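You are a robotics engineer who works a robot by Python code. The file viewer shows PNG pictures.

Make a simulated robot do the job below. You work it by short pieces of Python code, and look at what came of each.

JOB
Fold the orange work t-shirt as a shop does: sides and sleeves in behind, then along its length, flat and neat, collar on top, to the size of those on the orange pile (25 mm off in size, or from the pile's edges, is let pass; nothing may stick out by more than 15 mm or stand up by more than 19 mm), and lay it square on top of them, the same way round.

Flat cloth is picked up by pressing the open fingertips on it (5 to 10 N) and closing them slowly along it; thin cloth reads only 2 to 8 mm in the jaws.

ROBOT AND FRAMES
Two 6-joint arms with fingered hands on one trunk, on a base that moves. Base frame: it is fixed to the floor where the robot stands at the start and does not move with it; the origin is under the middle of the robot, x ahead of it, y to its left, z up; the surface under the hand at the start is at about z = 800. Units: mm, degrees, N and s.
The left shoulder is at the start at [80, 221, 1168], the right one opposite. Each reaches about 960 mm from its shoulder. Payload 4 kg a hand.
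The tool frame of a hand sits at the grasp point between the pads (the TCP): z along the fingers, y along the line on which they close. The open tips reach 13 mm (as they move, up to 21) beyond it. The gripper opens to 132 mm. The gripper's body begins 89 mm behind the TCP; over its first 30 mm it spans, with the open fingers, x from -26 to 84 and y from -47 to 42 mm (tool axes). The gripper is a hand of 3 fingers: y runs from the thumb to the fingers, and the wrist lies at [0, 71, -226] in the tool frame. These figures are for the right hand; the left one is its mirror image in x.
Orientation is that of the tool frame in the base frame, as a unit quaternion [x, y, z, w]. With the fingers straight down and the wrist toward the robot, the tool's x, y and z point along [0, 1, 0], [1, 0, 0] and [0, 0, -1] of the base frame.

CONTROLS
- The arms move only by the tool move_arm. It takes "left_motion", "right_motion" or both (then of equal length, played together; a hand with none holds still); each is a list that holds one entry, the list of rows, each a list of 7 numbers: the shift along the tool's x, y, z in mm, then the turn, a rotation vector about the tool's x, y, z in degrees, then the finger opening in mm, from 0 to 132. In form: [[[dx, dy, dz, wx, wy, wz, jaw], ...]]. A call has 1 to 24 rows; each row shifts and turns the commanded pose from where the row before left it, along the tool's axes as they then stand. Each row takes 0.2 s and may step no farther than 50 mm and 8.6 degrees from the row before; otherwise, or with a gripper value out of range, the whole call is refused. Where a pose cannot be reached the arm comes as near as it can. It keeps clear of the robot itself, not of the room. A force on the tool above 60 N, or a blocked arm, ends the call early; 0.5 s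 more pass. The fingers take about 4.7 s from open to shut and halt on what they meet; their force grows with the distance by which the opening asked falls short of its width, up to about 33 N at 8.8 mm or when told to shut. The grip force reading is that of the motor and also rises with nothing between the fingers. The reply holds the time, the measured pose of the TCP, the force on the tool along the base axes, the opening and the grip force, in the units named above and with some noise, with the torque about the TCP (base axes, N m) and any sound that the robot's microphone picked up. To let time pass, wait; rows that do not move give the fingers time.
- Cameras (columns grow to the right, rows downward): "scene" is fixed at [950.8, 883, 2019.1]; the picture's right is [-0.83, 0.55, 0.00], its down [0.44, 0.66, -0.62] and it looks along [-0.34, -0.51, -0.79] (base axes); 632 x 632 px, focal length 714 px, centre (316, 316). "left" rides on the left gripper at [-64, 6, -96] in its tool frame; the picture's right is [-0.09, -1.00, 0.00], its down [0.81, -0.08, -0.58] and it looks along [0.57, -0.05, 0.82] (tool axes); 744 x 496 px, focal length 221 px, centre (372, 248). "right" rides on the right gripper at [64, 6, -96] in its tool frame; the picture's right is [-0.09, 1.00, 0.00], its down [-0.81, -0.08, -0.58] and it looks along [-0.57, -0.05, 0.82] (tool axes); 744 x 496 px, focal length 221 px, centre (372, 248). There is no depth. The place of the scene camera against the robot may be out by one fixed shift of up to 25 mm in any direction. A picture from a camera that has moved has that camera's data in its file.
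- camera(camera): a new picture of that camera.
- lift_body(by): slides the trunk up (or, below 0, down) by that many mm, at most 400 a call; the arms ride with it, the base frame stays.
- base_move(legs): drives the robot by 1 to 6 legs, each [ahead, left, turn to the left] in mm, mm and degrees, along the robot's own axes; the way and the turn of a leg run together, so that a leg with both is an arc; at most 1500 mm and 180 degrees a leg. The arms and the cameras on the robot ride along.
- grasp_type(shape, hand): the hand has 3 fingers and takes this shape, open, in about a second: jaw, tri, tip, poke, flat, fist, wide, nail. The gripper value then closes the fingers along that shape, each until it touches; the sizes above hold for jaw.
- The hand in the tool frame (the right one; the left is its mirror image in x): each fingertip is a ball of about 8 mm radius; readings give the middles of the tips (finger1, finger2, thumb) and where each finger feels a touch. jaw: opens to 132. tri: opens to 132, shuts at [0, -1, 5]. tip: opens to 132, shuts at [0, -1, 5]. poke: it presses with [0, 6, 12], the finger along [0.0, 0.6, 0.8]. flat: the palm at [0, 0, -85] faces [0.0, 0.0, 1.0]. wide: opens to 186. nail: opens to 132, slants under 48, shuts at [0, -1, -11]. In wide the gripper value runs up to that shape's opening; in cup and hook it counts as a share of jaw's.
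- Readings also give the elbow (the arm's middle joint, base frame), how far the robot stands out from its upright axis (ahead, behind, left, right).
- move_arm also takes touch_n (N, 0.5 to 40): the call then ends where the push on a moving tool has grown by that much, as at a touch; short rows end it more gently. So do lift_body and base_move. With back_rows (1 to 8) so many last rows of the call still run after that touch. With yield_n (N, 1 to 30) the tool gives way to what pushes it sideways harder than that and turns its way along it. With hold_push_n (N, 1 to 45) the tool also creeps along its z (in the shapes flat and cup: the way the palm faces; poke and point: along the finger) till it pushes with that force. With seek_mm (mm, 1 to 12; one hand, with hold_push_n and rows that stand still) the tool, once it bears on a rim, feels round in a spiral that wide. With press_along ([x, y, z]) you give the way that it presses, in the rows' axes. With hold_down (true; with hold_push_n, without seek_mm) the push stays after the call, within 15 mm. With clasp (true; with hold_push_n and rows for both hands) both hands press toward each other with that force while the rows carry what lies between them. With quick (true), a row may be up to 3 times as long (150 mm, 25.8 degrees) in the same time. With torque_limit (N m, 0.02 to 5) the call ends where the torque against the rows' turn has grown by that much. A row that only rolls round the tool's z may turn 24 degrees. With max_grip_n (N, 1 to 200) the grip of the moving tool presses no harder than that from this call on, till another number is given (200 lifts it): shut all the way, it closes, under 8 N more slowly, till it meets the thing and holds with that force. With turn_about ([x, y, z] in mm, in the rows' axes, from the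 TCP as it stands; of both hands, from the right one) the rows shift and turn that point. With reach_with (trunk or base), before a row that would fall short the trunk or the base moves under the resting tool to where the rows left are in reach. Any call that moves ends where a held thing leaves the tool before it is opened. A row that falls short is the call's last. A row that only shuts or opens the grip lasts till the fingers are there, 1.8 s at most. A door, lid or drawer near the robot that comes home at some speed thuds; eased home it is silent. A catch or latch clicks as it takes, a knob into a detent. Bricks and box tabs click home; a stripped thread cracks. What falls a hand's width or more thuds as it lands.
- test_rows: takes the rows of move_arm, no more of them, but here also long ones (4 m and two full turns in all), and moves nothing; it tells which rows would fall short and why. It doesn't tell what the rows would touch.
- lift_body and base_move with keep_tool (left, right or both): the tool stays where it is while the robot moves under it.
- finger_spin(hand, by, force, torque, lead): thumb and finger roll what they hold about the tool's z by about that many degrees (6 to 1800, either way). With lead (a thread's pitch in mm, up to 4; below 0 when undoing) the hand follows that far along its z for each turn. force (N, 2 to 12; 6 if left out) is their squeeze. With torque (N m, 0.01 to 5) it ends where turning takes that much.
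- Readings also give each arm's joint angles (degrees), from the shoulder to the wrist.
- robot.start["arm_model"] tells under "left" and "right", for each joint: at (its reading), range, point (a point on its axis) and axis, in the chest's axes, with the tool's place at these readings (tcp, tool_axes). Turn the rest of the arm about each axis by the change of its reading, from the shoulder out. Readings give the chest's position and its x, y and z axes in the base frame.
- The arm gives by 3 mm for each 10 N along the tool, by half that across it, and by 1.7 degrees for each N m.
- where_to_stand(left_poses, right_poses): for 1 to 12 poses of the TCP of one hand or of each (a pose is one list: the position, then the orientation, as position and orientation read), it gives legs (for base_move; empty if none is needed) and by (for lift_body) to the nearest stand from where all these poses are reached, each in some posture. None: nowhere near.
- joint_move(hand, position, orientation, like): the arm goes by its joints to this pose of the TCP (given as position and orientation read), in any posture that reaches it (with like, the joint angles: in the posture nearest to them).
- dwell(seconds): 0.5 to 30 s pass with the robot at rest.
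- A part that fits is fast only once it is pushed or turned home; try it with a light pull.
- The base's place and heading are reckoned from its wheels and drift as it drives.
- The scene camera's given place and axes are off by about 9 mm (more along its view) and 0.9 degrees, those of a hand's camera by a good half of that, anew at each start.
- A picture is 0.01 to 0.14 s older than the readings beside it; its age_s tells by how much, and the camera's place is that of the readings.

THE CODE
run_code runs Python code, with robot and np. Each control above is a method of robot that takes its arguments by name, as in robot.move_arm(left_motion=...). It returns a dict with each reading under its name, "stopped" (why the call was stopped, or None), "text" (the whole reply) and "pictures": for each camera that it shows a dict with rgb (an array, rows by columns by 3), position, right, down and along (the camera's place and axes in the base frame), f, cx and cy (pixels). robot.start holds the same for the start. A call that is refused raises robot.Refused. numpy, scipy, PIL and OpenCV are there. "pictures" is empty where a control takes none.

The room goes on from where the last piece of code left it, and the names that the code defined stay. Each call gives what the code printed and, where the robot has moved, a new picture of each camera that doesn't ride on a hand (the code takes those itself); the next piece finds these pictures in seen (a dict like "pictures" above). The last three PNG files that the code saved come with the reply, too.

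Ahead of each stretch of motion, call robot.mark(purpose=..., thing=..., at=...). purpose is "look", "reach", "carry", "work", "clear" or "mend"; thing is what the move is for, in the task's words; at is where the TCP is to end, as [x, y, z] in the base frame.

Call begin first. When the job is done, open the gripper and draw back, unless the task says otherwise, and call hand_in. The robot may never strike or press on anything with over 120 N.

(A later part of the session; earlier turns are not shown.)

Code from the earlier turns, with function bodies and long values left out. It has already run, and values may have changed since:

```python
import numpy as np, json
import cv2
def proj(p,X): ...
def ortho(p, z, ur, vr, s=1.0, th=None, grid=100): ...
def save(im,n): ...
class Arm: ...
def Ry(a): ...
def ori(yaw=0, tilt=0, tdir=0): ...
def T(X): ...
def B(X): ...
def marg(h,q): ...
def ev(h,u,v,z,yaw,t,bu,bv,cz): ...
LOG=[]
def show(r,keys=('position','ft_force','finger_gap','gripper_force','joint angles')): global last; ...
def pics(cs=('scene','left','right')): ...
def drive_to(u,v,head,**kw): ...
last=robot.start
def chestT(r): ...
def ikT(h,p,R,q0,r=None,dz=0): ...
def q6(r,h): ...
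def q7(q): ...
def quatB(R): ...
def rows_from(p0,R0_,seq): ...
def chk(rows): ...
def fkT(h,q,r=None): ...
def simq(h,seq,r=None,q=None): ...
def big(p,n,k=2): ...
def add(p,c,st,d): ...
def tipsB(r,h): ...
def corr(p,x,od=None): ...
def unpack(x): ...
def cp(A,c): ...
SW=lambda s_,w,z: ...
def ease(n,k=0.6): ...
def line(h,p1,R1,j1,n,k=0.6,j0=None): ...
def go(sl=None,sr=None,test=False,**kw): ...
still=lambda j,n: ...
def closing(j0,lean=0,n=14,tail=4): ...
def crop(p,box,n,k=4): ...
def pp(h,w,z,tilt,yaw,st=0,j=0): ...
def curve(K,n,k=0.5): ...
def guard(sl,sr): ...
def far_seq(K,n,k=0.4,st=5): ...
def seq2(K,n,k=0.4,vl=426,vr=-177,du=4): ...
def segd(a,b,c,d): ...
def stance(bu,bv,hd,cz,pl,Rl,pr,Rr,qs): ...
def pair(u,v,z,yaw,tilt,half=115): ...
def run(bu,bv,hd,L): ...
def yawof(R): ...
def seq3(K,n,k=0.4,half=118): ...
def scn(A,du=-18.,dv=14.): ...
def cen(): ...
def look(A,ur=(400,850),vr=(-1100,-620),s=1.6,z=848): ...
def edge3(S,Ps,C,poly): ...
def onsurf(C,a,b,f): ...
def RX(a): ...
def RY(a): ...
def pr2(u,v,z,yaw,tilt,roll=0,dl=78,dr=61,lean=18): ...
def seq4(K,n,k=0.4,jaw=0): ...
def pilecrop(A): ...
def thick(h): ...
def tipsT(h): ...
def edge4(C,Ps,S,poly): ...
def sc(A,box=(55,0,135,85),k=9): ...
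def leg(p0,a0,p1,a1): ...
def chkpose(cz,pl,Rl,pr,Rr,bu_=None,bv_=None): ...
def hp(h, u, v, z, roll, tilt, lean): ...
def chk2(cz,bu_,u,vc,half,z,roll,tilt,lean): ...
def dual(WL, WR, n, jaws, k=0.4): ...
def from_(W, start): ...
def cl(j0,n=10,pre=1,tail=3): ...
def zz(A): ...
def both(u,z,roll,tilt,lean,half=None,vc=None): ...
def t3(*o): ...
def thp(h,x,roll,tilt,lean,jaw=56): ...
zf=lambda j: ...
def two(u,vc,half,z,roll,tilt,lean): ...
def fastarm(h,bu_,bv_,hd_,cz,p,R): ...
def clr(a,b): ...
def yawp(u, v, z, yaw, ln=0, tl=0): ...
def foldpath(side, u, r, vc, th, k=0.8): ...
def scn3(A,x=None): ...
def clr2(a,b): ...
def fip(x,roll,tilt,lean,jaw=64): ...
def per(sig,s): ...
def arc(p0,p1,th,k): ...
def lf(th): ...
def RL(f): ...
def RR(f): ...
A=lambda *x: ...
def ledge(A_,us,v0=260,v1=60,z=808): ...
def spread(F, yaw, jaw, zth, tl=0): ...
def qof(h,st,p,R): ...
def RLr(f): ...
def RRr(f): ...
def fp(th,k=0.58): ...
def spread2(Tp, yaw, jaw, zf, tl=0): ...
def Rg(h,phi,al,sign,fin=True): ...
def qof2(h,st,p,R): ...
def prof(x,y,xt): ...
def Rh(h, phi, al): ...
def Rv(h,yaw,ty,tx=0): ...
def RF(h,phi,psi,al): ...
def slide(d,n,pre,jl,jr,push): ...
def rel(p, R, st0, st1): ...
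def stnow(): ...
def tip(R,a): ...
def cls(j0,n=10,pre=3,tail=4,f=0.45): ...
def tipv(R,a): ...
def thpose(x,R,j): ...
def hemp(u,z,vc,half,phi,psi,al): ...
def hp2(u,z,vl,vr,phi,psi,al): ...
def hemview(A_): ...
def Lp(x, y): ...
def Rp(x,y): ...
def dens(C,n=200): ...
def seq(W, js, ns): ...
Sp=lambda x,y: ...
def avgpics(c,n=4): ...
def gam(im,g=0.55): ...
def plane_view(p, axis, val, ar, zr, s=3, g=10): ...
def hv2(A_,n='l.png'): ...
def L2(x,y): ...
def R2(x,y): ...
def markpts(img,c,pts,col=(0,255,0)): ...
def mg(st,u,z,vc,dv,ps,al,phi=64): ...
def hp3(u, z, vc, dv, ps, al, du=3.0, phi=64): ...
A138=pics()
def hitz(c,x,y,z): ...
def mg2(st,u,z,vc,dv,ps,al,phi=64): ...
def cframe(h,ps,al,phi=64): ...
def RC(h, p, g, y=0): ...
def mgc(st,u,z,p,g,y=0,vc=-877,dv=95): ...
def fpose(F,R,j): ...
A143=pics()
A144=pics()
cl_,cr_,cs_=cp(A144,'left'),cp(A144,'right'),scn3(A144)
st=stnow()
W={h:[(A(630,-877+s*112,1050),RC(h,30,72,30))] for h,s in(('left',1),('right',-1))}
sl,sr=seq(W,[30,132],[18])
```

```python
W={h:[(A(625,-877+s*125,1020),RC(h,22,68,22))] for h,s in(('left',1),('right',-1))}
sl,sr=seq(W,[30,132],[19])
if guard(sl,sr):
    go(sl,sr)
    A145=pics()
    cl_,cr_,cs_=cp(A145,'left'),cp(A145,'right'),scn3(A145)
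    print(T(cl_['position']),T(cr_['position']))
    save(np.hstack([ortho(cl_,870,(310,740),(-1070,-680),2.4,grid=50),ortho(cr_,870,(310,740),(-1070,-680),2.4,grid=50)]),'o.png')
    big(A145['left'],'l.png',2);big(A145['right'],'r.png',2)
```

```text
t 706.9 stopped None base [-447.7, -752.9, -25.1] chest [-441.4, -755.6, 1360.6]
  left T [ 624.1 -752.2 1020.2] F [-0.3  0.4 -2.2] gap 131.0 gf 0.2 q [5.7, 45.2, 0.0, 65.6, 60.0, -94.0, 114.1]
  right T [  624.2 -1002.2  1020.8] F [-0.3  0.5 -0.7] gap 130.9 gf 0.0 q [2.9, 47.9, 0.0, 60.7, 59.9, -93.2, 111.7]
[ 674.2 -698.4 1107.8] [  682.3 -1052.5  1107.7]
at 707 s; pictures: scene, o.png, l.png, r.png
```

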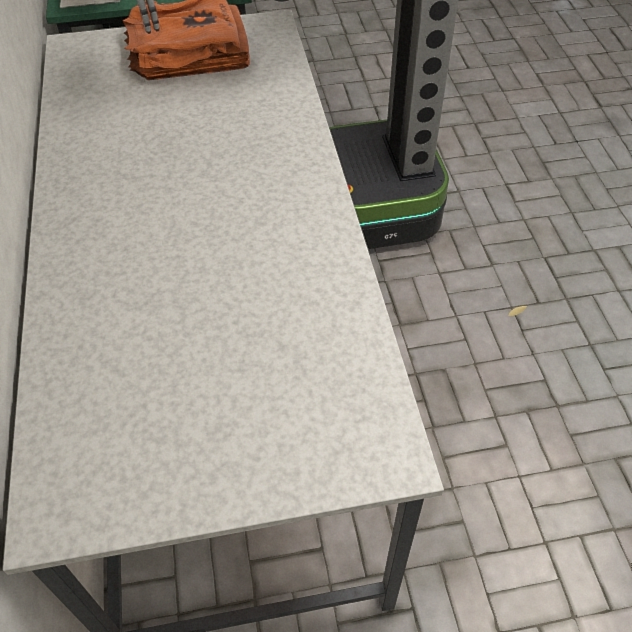

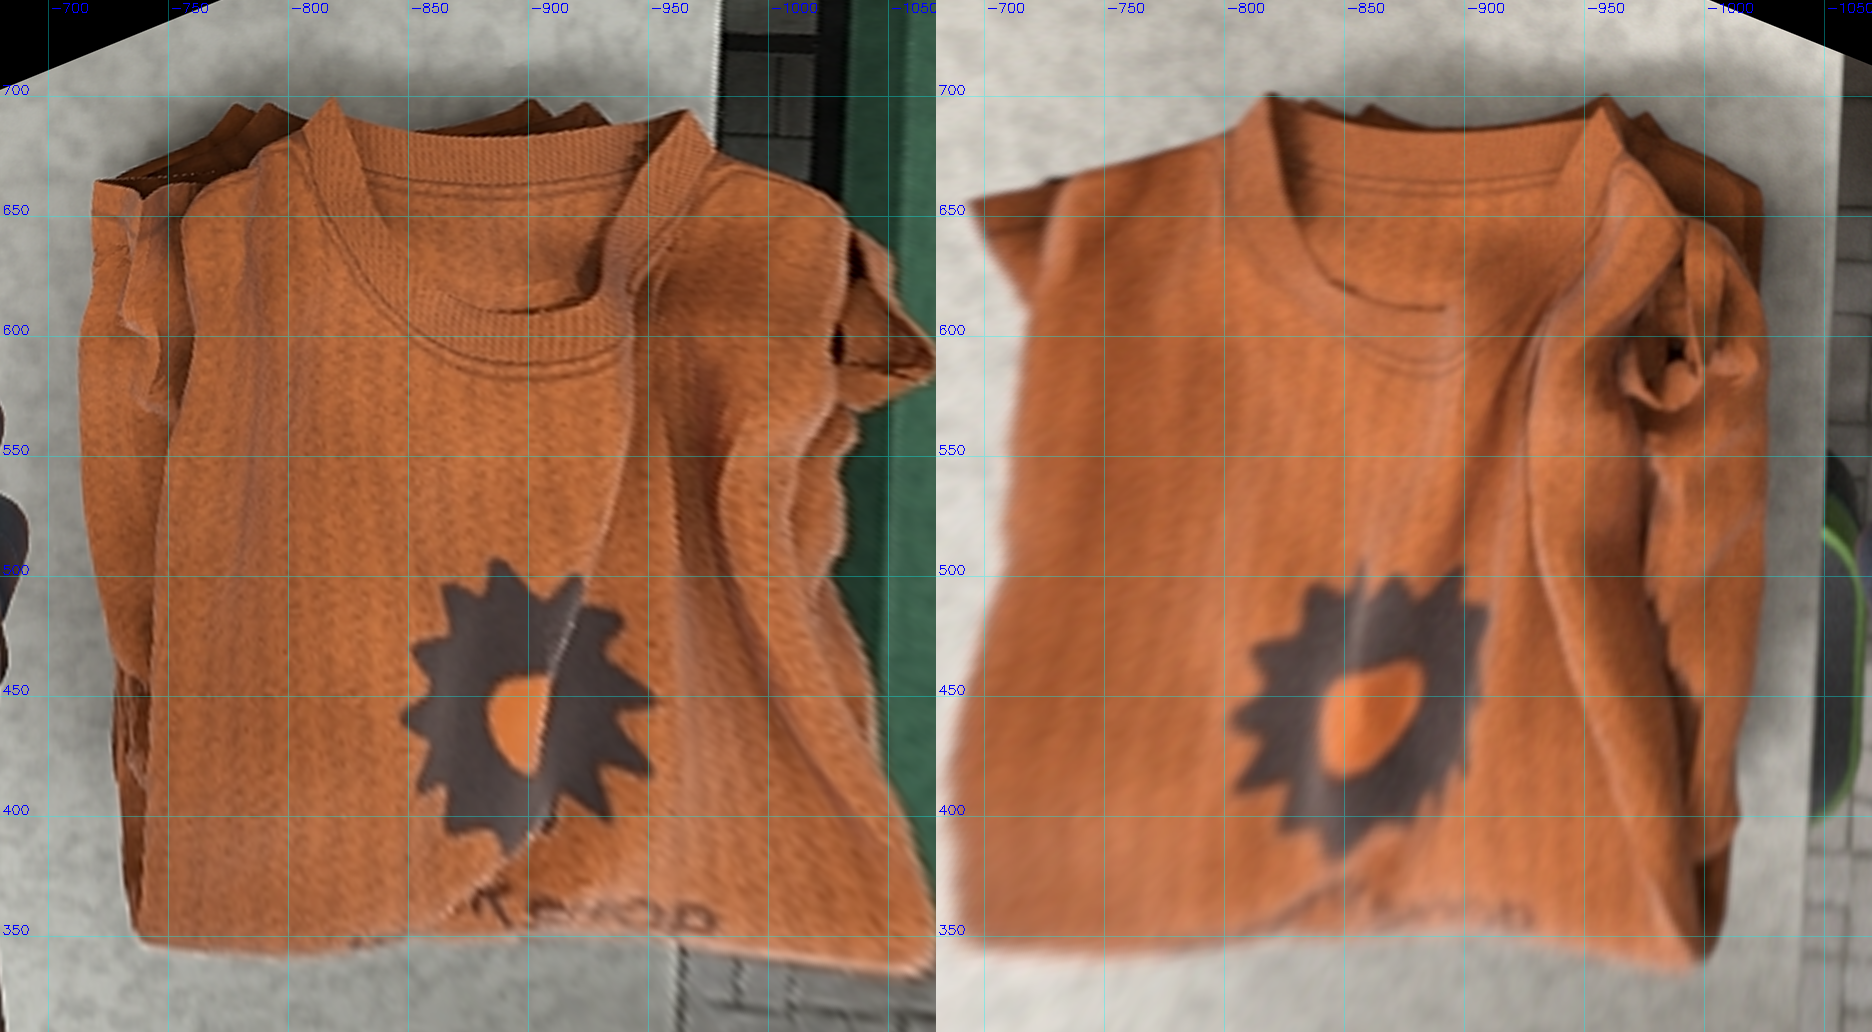

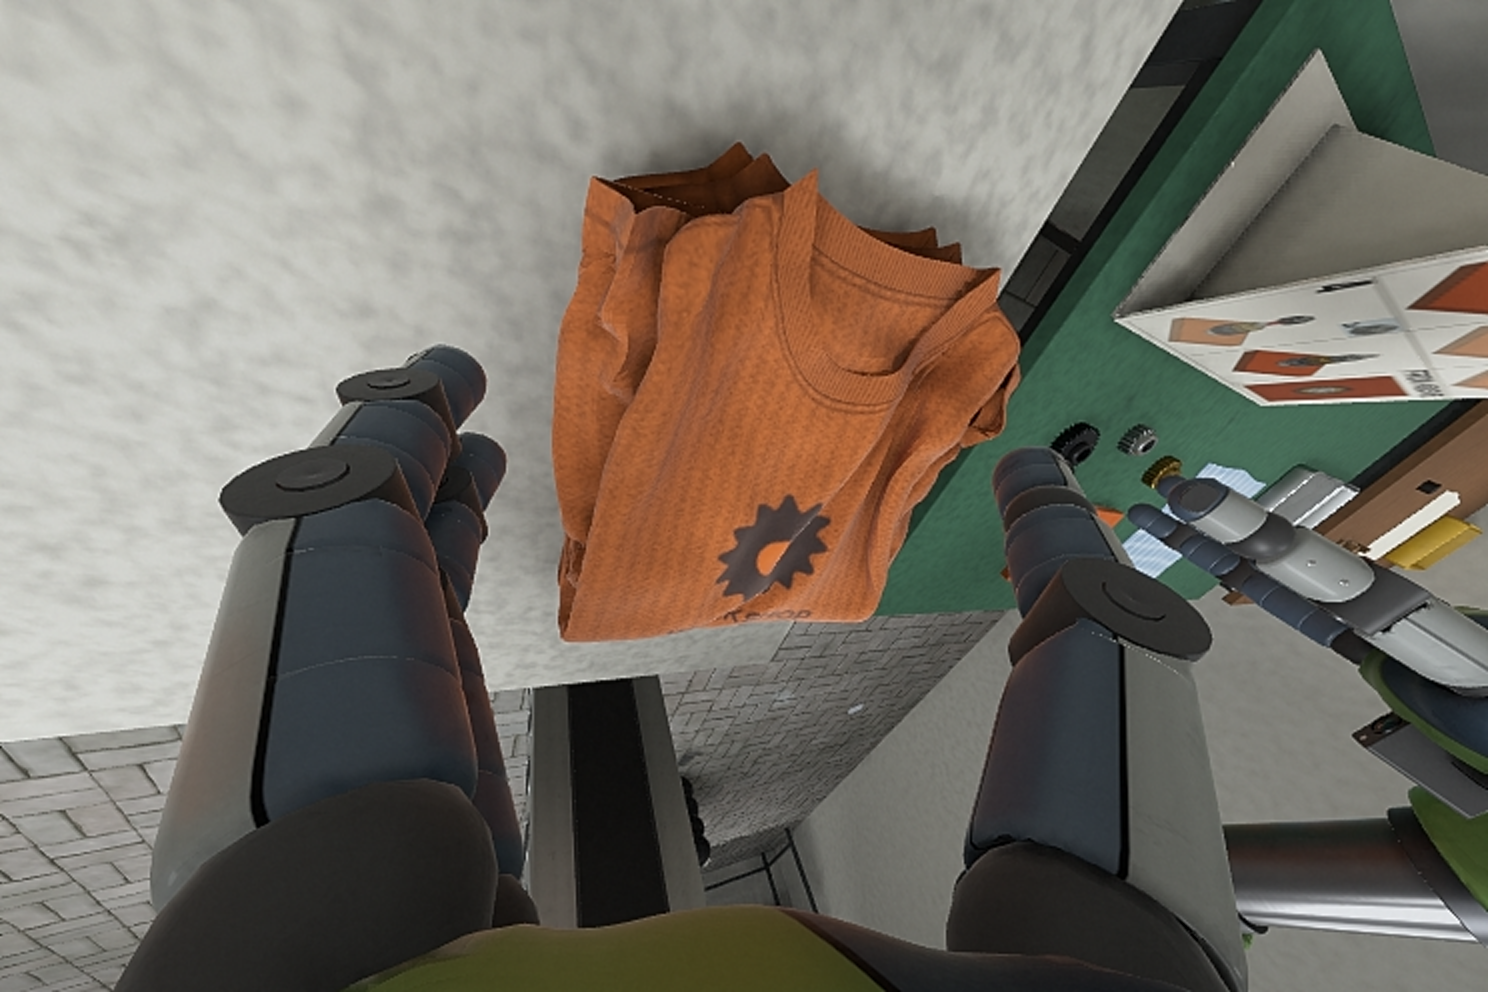

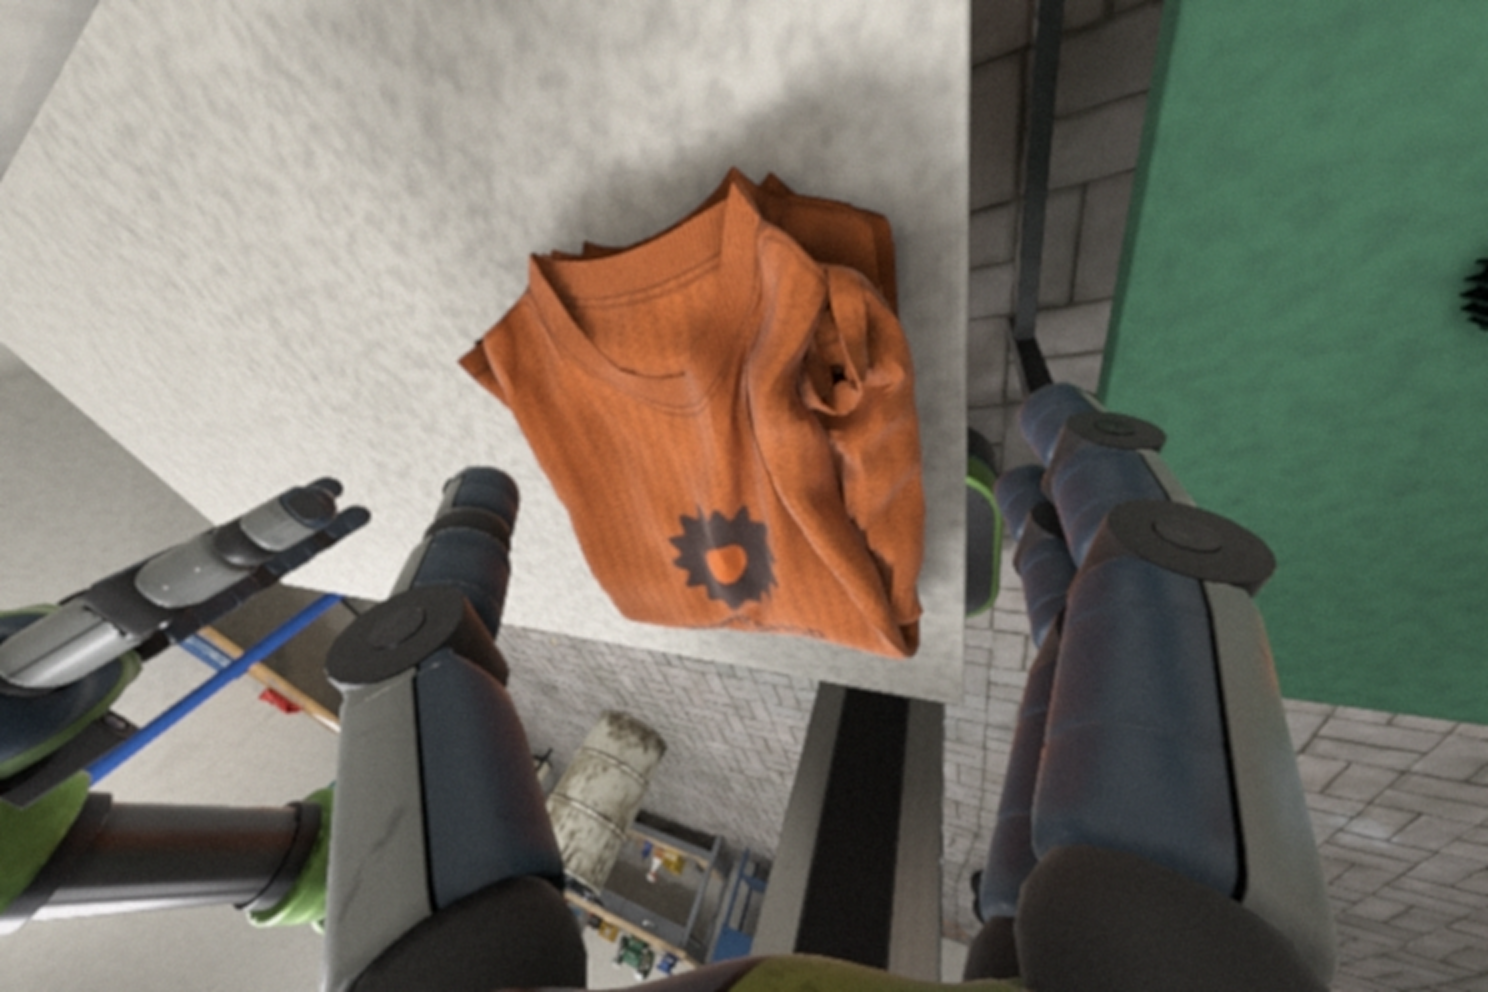

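```python
def o2px(c,z,x,y,off=0,ur=(310,740),vr=(-1070,-680),s=2.4):
    X=B(A(ur[1]-y/s,vr[1]-(x-off)/s,z));return proj(c,X[None])[0]
def tlr(a,b,z=870): return t3((cl_,*o2px(cl_,z,*a)),(cr_,*o2px(cr_,z,*b,off=936)))
for n,a,b in [('neck L',(333,98),(1270,93)),('neck R',(689,111),(1605,93)),('hem corner L',(94,181),(966,202)),('logo top',(495,560),(1318,585)),('logo left',(402,718),(1231,718)),('logo bottom',(510,855),(1335,868)),('logo right',(657,702),(1476,700)),('fold R',(915,975),(1690,968)),('fold L',(143,944),(962,945)),('P',(712,918),(1530,912)),('hem R up',(935,355),(1665,408)),('collar front',(530,378),(1415,373)),('R shoulder',(845,215),(1680,220)),('L shoulder',(190,205),(1065,190))]:
    X,e=tlr(a,b);print(n,X,np.round(np.abs(e).max(),1))
save(np.vstack([plane_view(cs_,'v',-735,(320,720),(795,930),s=3.5),plane_view(scn3(A138),'v',-735,(320,720),(795,930),s=3.5)]),'s.png')
```

```text
neck L [ 700.3 -818.9  869.6] 1.3
neck R [ 697.1 -961.1  875.6] 4.8
hem corner L [ 661.5 -717.9  886.7] 5.6
logo top [ 522.3 -865.9  897.9] 2.4
logo left [ 467.4 -830.6  896.6] 0.2
logo bottom [ 415.4 -870.9  897.4] 0.7
logo right [ 475.7 -922.5  898.6] 0.4
fold R [  388.9 -1003.1   907.2] 0.8
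fold L [ 386.7 -734.5  898.9] 0.1
P [ 397.3 -942.2  898.7] 0.6
hem R up [ 601.3 -998.3  918.9] 8.0
collar front [ 588.9 -889.   883.4] 0.9
R shoulder [ 652.5 -996.7  895.3] 0.6
L shoulder [ 659.1 -755.   886.1] 4.0
at 707 s; pictures: s.png
```

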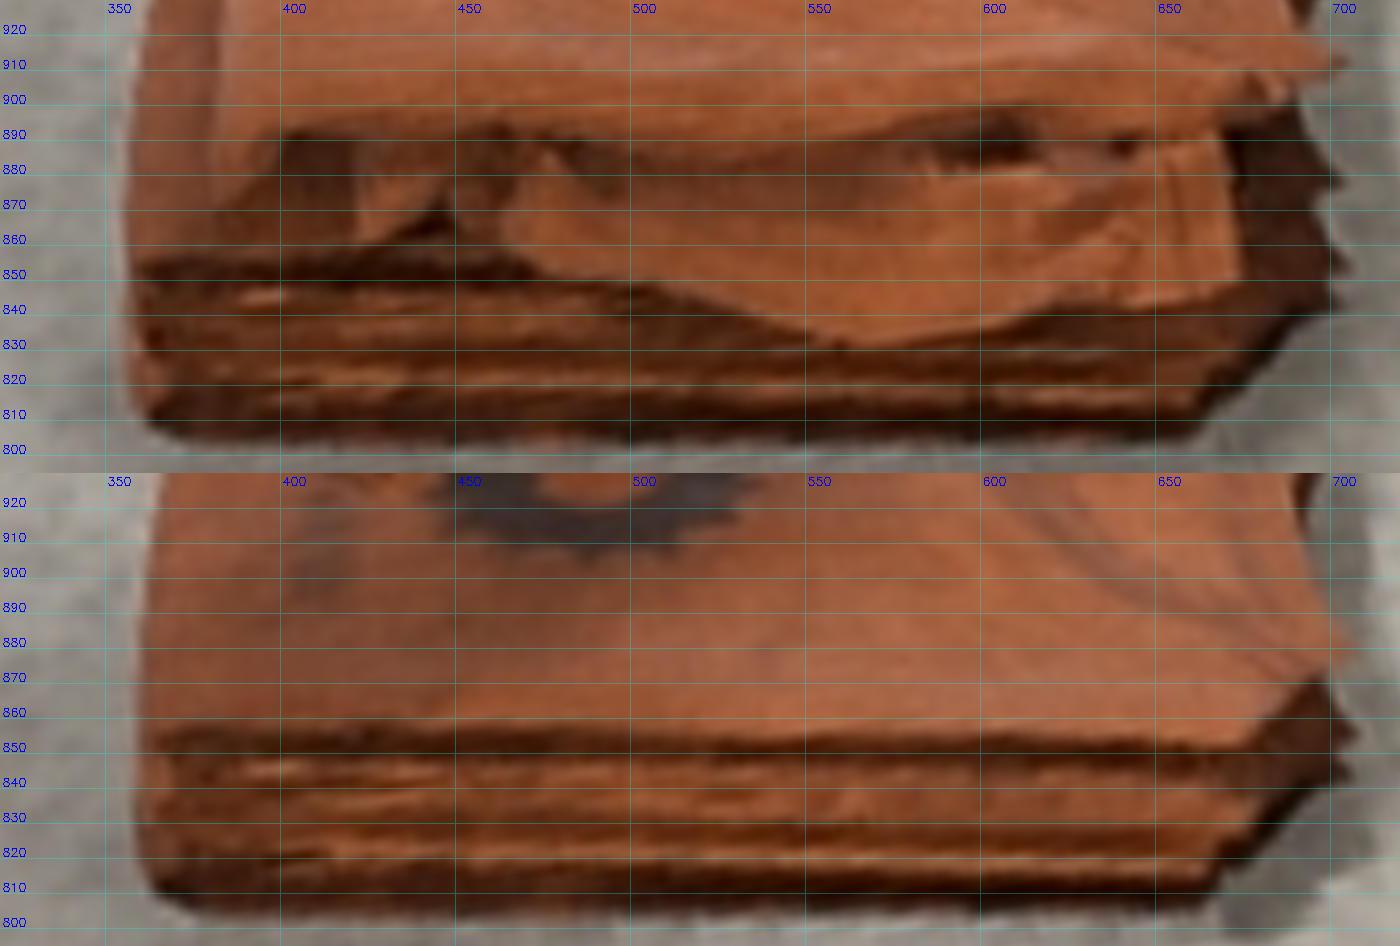

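```python
print(len(LOG))
def sheet(idx,box=(0,0,500,560),cols=6,k=0.62,name='o.png'):
    ims=[]
    for i in idx:
        o=LOG[i][0]
        if 'scene' not in o: continue
        im=cv2.resize(o['scene']['rgb'][box[1]:box[3],box[0]:box[2]],None,fx=k,fy=k,interpolation=cv2.INTER_AREA if k<1 else cv2.INTER_CUBIC).copy()
        cv2.putText(im,str(i),(4,18),0,0.6,(0,0,255),2);ims.append(im)
    while len(ims)%cols: ims.append(np.zeros_like(ims[0]))
    save(np.vstack([np.hstack(ims[i:i+cols]) for i in range(0,len(ims),cols)]),name)
sheet(range(0,72,3),name='o.png');sheet(range(72,132,3),name='s.png')
```

```text
154
at 707 s; pictures: o.png, s.png
```

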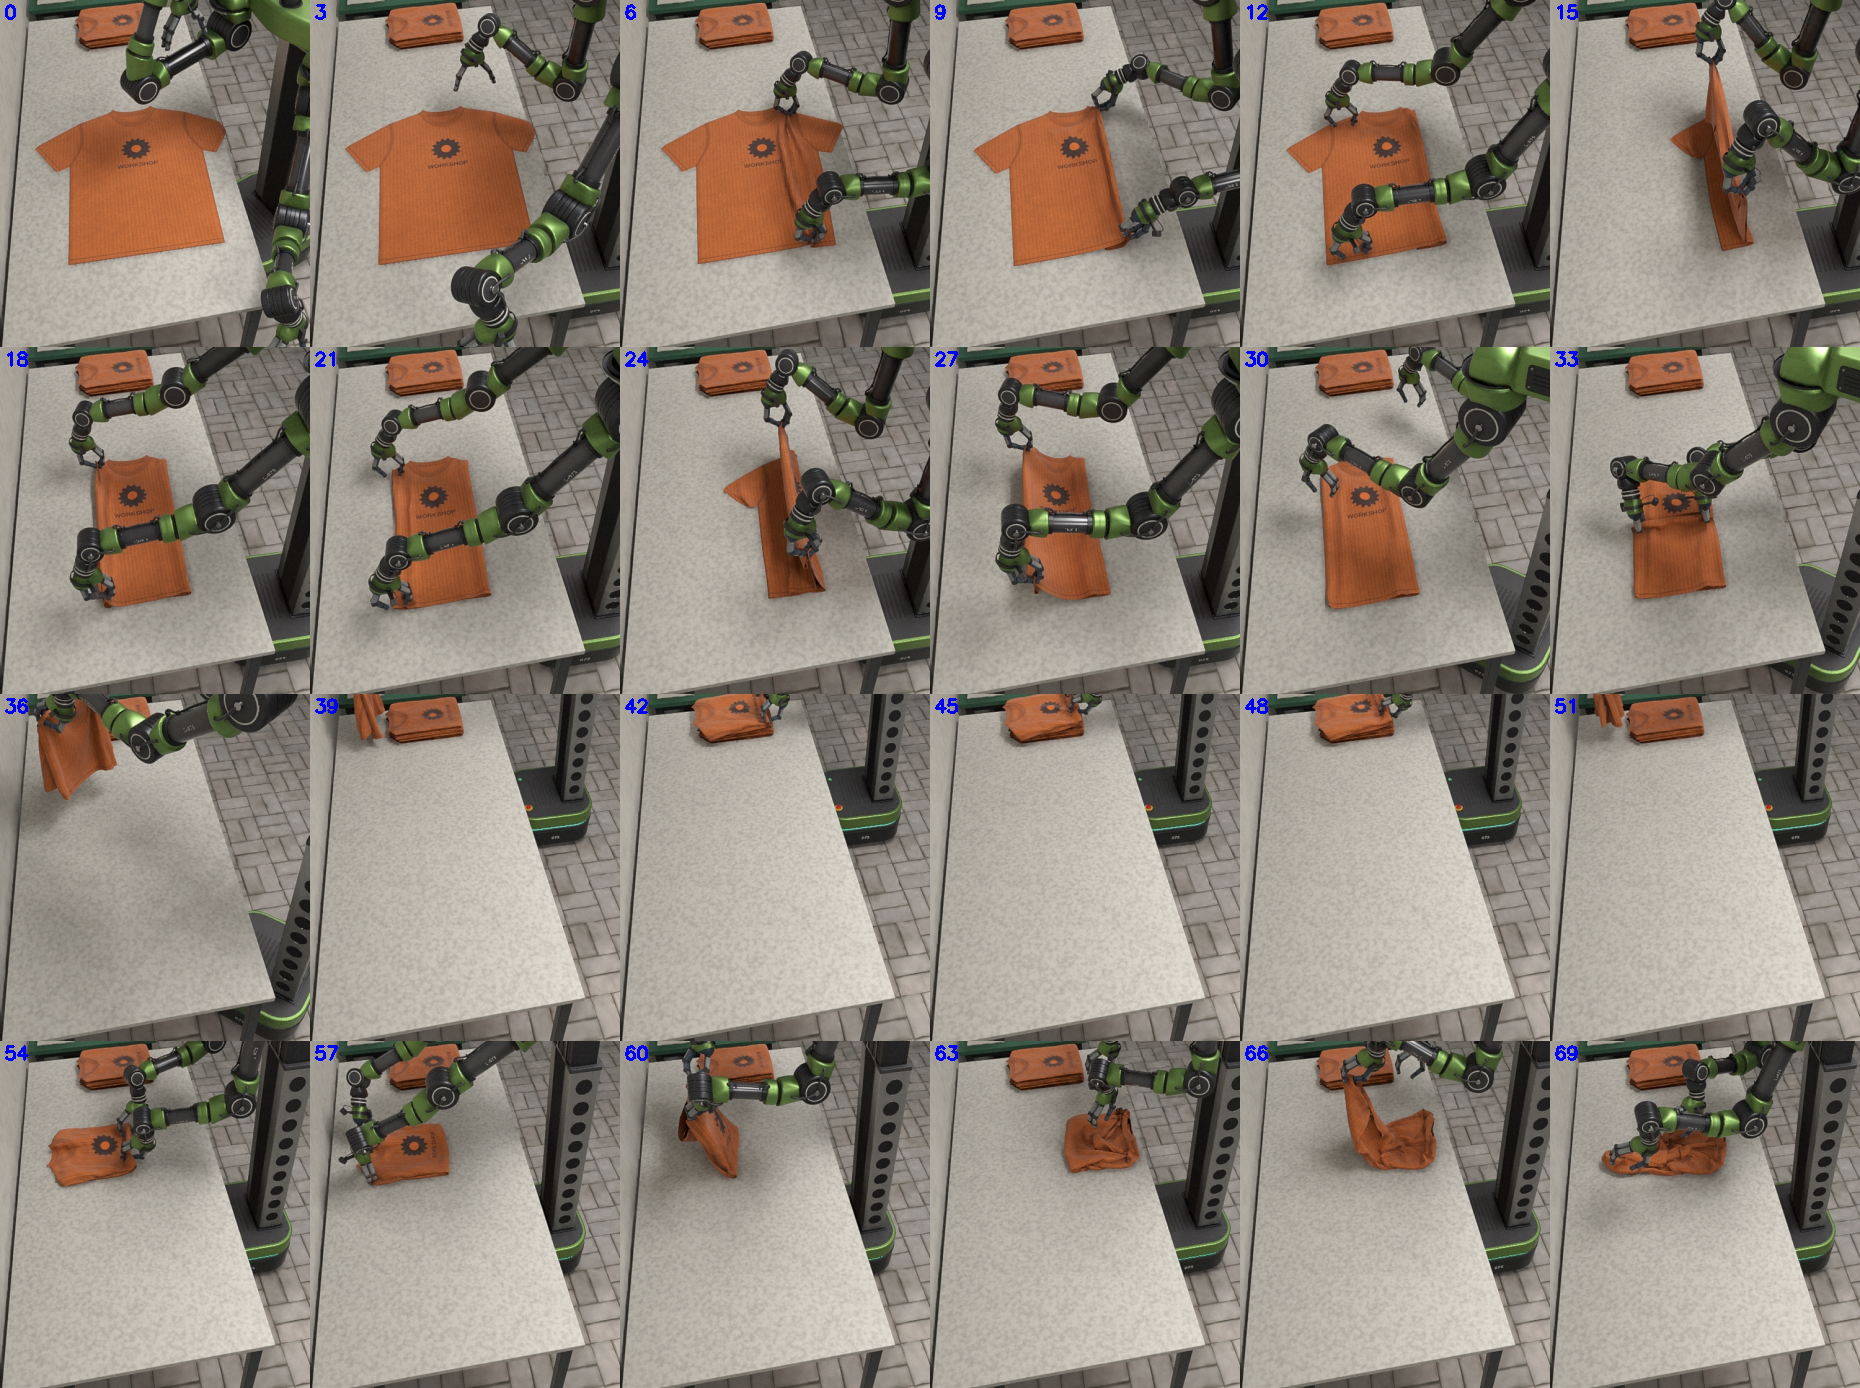

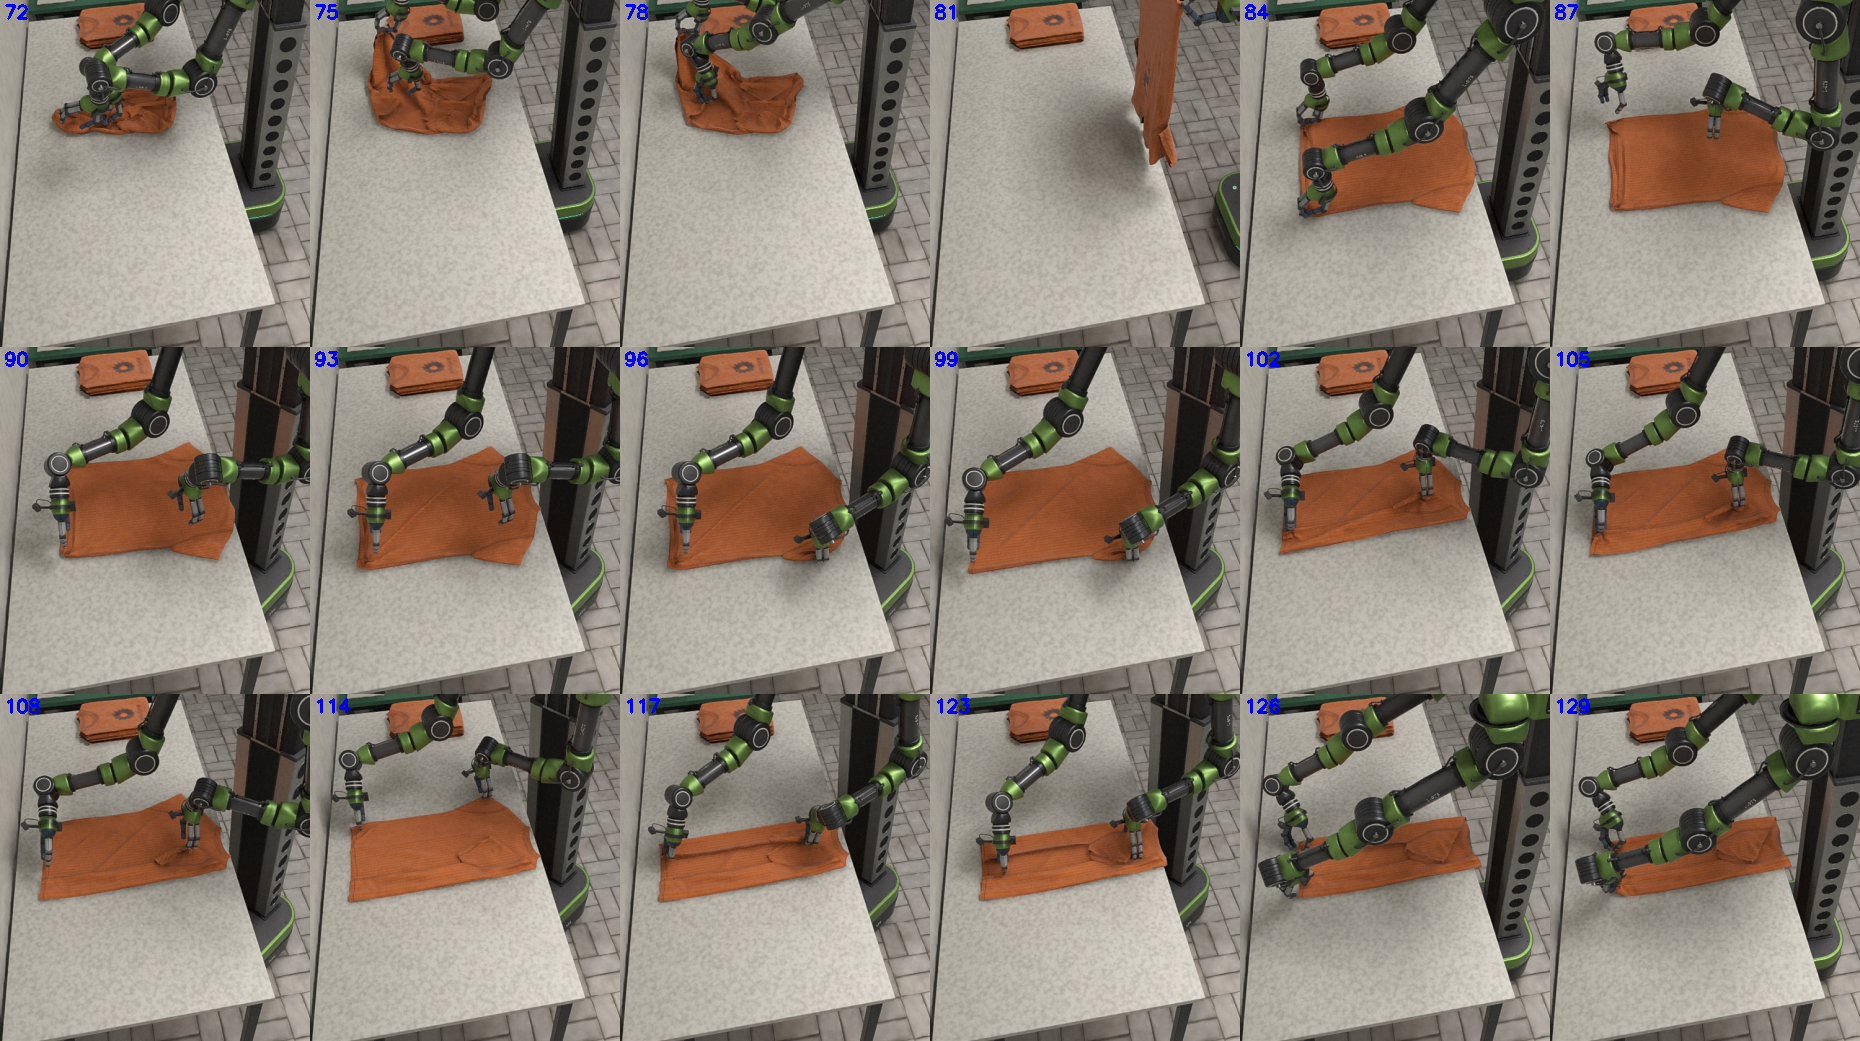

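```python
sheet(range(124,141),box=(40,60,480,360),cols=4,k=1.1,name='o.png')
for i in(129,130,131,132,133): print(i,list(LOG[i][0].keys()),LOG[i][1]['time'])
save(ortho(scn3(LOG[129][0]),812,(150,980),(-200,260),1.6,grid=50),'s.png')
```

```text
129 ['scene', 'left', 'right'] 594.0
130 ['scene', 'left', 'right'] 595.8
131 ['scene', 'left', 'right'] 600.7
132 ['scene', 'left', 'right'] 609.1
133 ['scene', 'left', 'right'] 613.6
at 707 s; pictures: o.png, s.png
```

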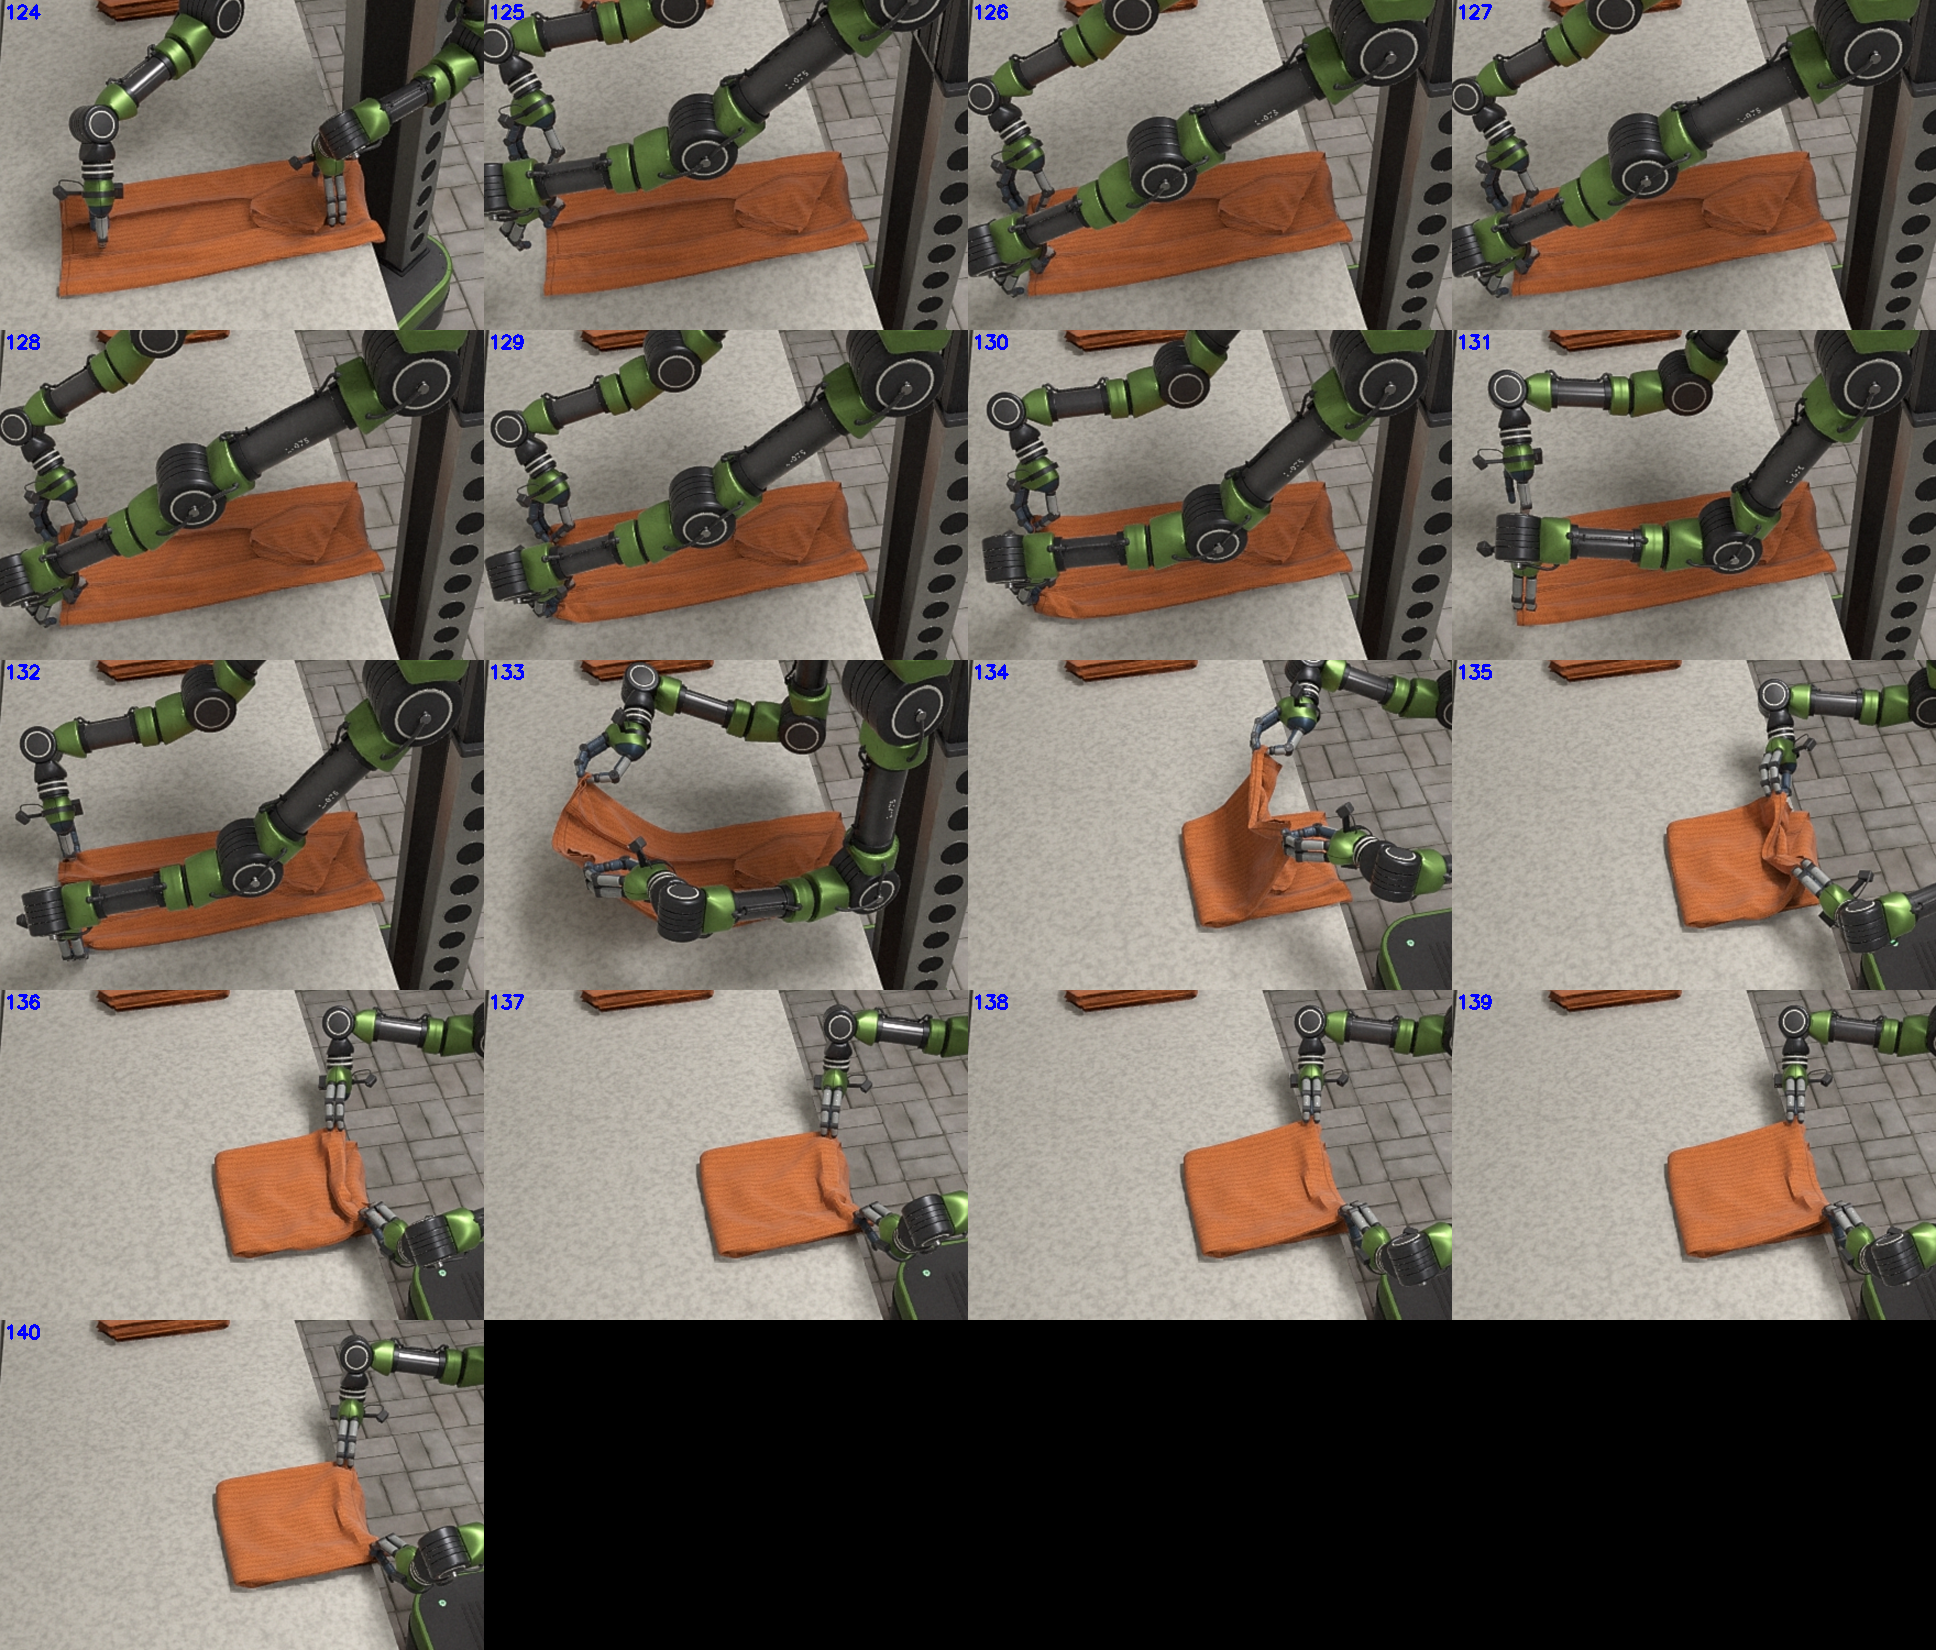

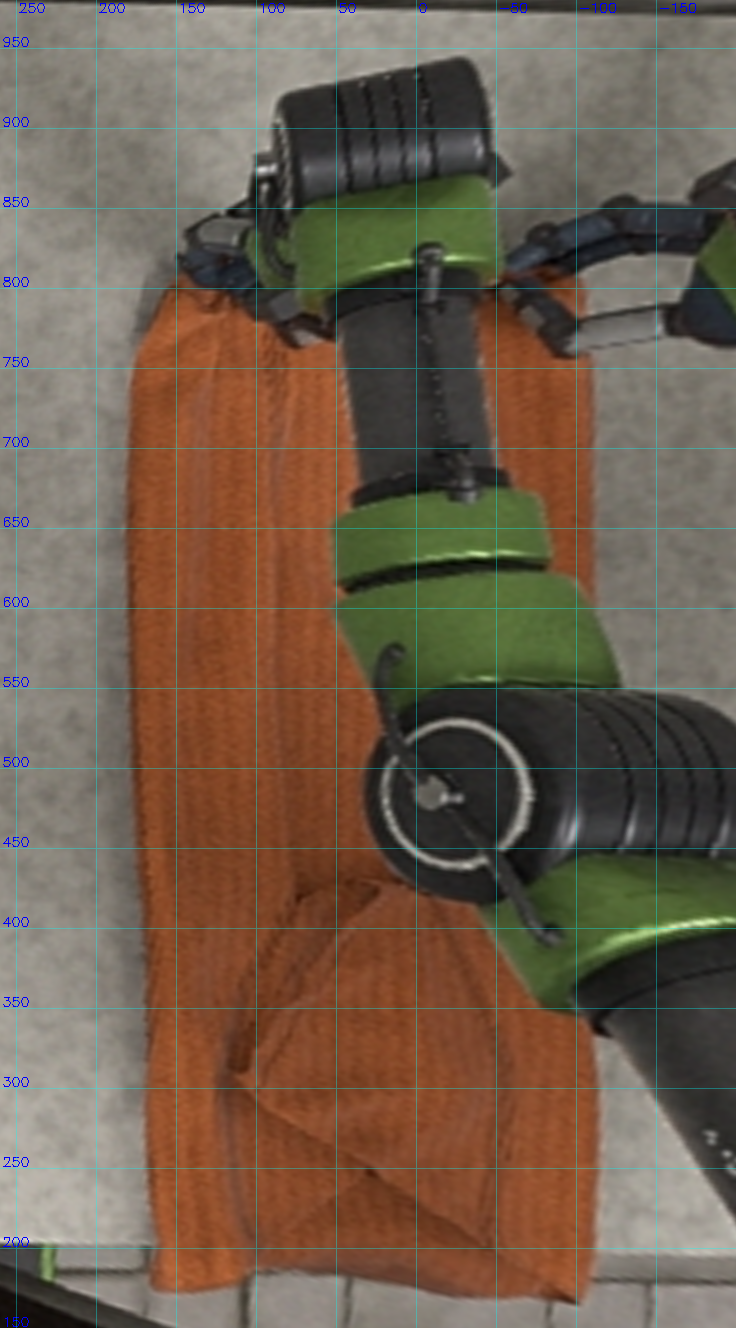

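```python
st=stnow()
R=RC('left',26,90,0);print(R.round(2))
robot.mark(purpose='work',thing='pat the folded shirt flat',at=B(A(500,-805,880)).tolist())
sl,_=seq({'left':[(A(540,-790,975),RC('left',25,82,8)),(A(500,-805,918),R)]},[132,105,84],[6,5])
print([qof2('left',st,*s_[:2])[0] for s_ in sl[::3]+sl[-1:]])
if guard(sl,None):
    go(sl,None)
    f0=last['left_ft_force']
    r=robot.move_arm(left_motion=[[[0,0,4,0,0,0,84]]*13],touch_n=7);show(r);print(np.round(tipsT('left')),f0,last['left_ft_force'])
    A146=pics();big(A146['right'],'r.png',2);crop(A146['scene'],(110,0,310,110),'s.png',6)
```

```text
[[-1.  0. -0.]
 [ 0.  1. -0.]
 [-0. -0. -1.]]
[20, 15, 13, 13, 13]
t 709.7 stopped None base [-447.7, -752.9, -25.1] chest [-442.1, -755.8, 1360.6]
  left T [ 499.6 -805.2  918.3] F [-0.5  0.2 -1.4] gap 80.6 gf 0.1 q [-7.3, 26.8, 0.0, 87.0, 40.2, -102.2, 112.2]
  right T [  624.2 -1002.7  1020.9] F [-0.3  0.4 -0.3] gap 130.9 gf 0.2 q [2.9, 48.0, 0.0, 60.4, 59.9, -93.2, 111.6]
t 712.7 stopped stopped in row 12 (left hand): the force on the tool changed by as much as was asked; the commanded pose now lies on the row's line, as far along as the tool got base [-447.7, -752.9, -25.1] chest [-442.3, -755.7, 1360.5]
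  left T [ 500.6 -805.3  881.8] F [-0.5 -0.1  1.8] gap 84.3 gf 0.1 q [-7.3, 25.5, 0.0, 82.8, 39.5, -98.0, 108.7]
  right T [  624.4 -1002.6  1021. ] F [-0.6  0.7 -0.4] gap 130.9 gf 0.0 q [2.9, 48.1, 0.0, 60.3, 59.9, -93.1, 111.6]
[[ 513. -755.  877.]
 [ 488. -755.  877.]
 [ 501. -856.  877.]] [-0.4, 0.4, -1.4] [-0.5, 0.1, 1.8]
at 713 s; pictures: scene, r.png, s.png
```

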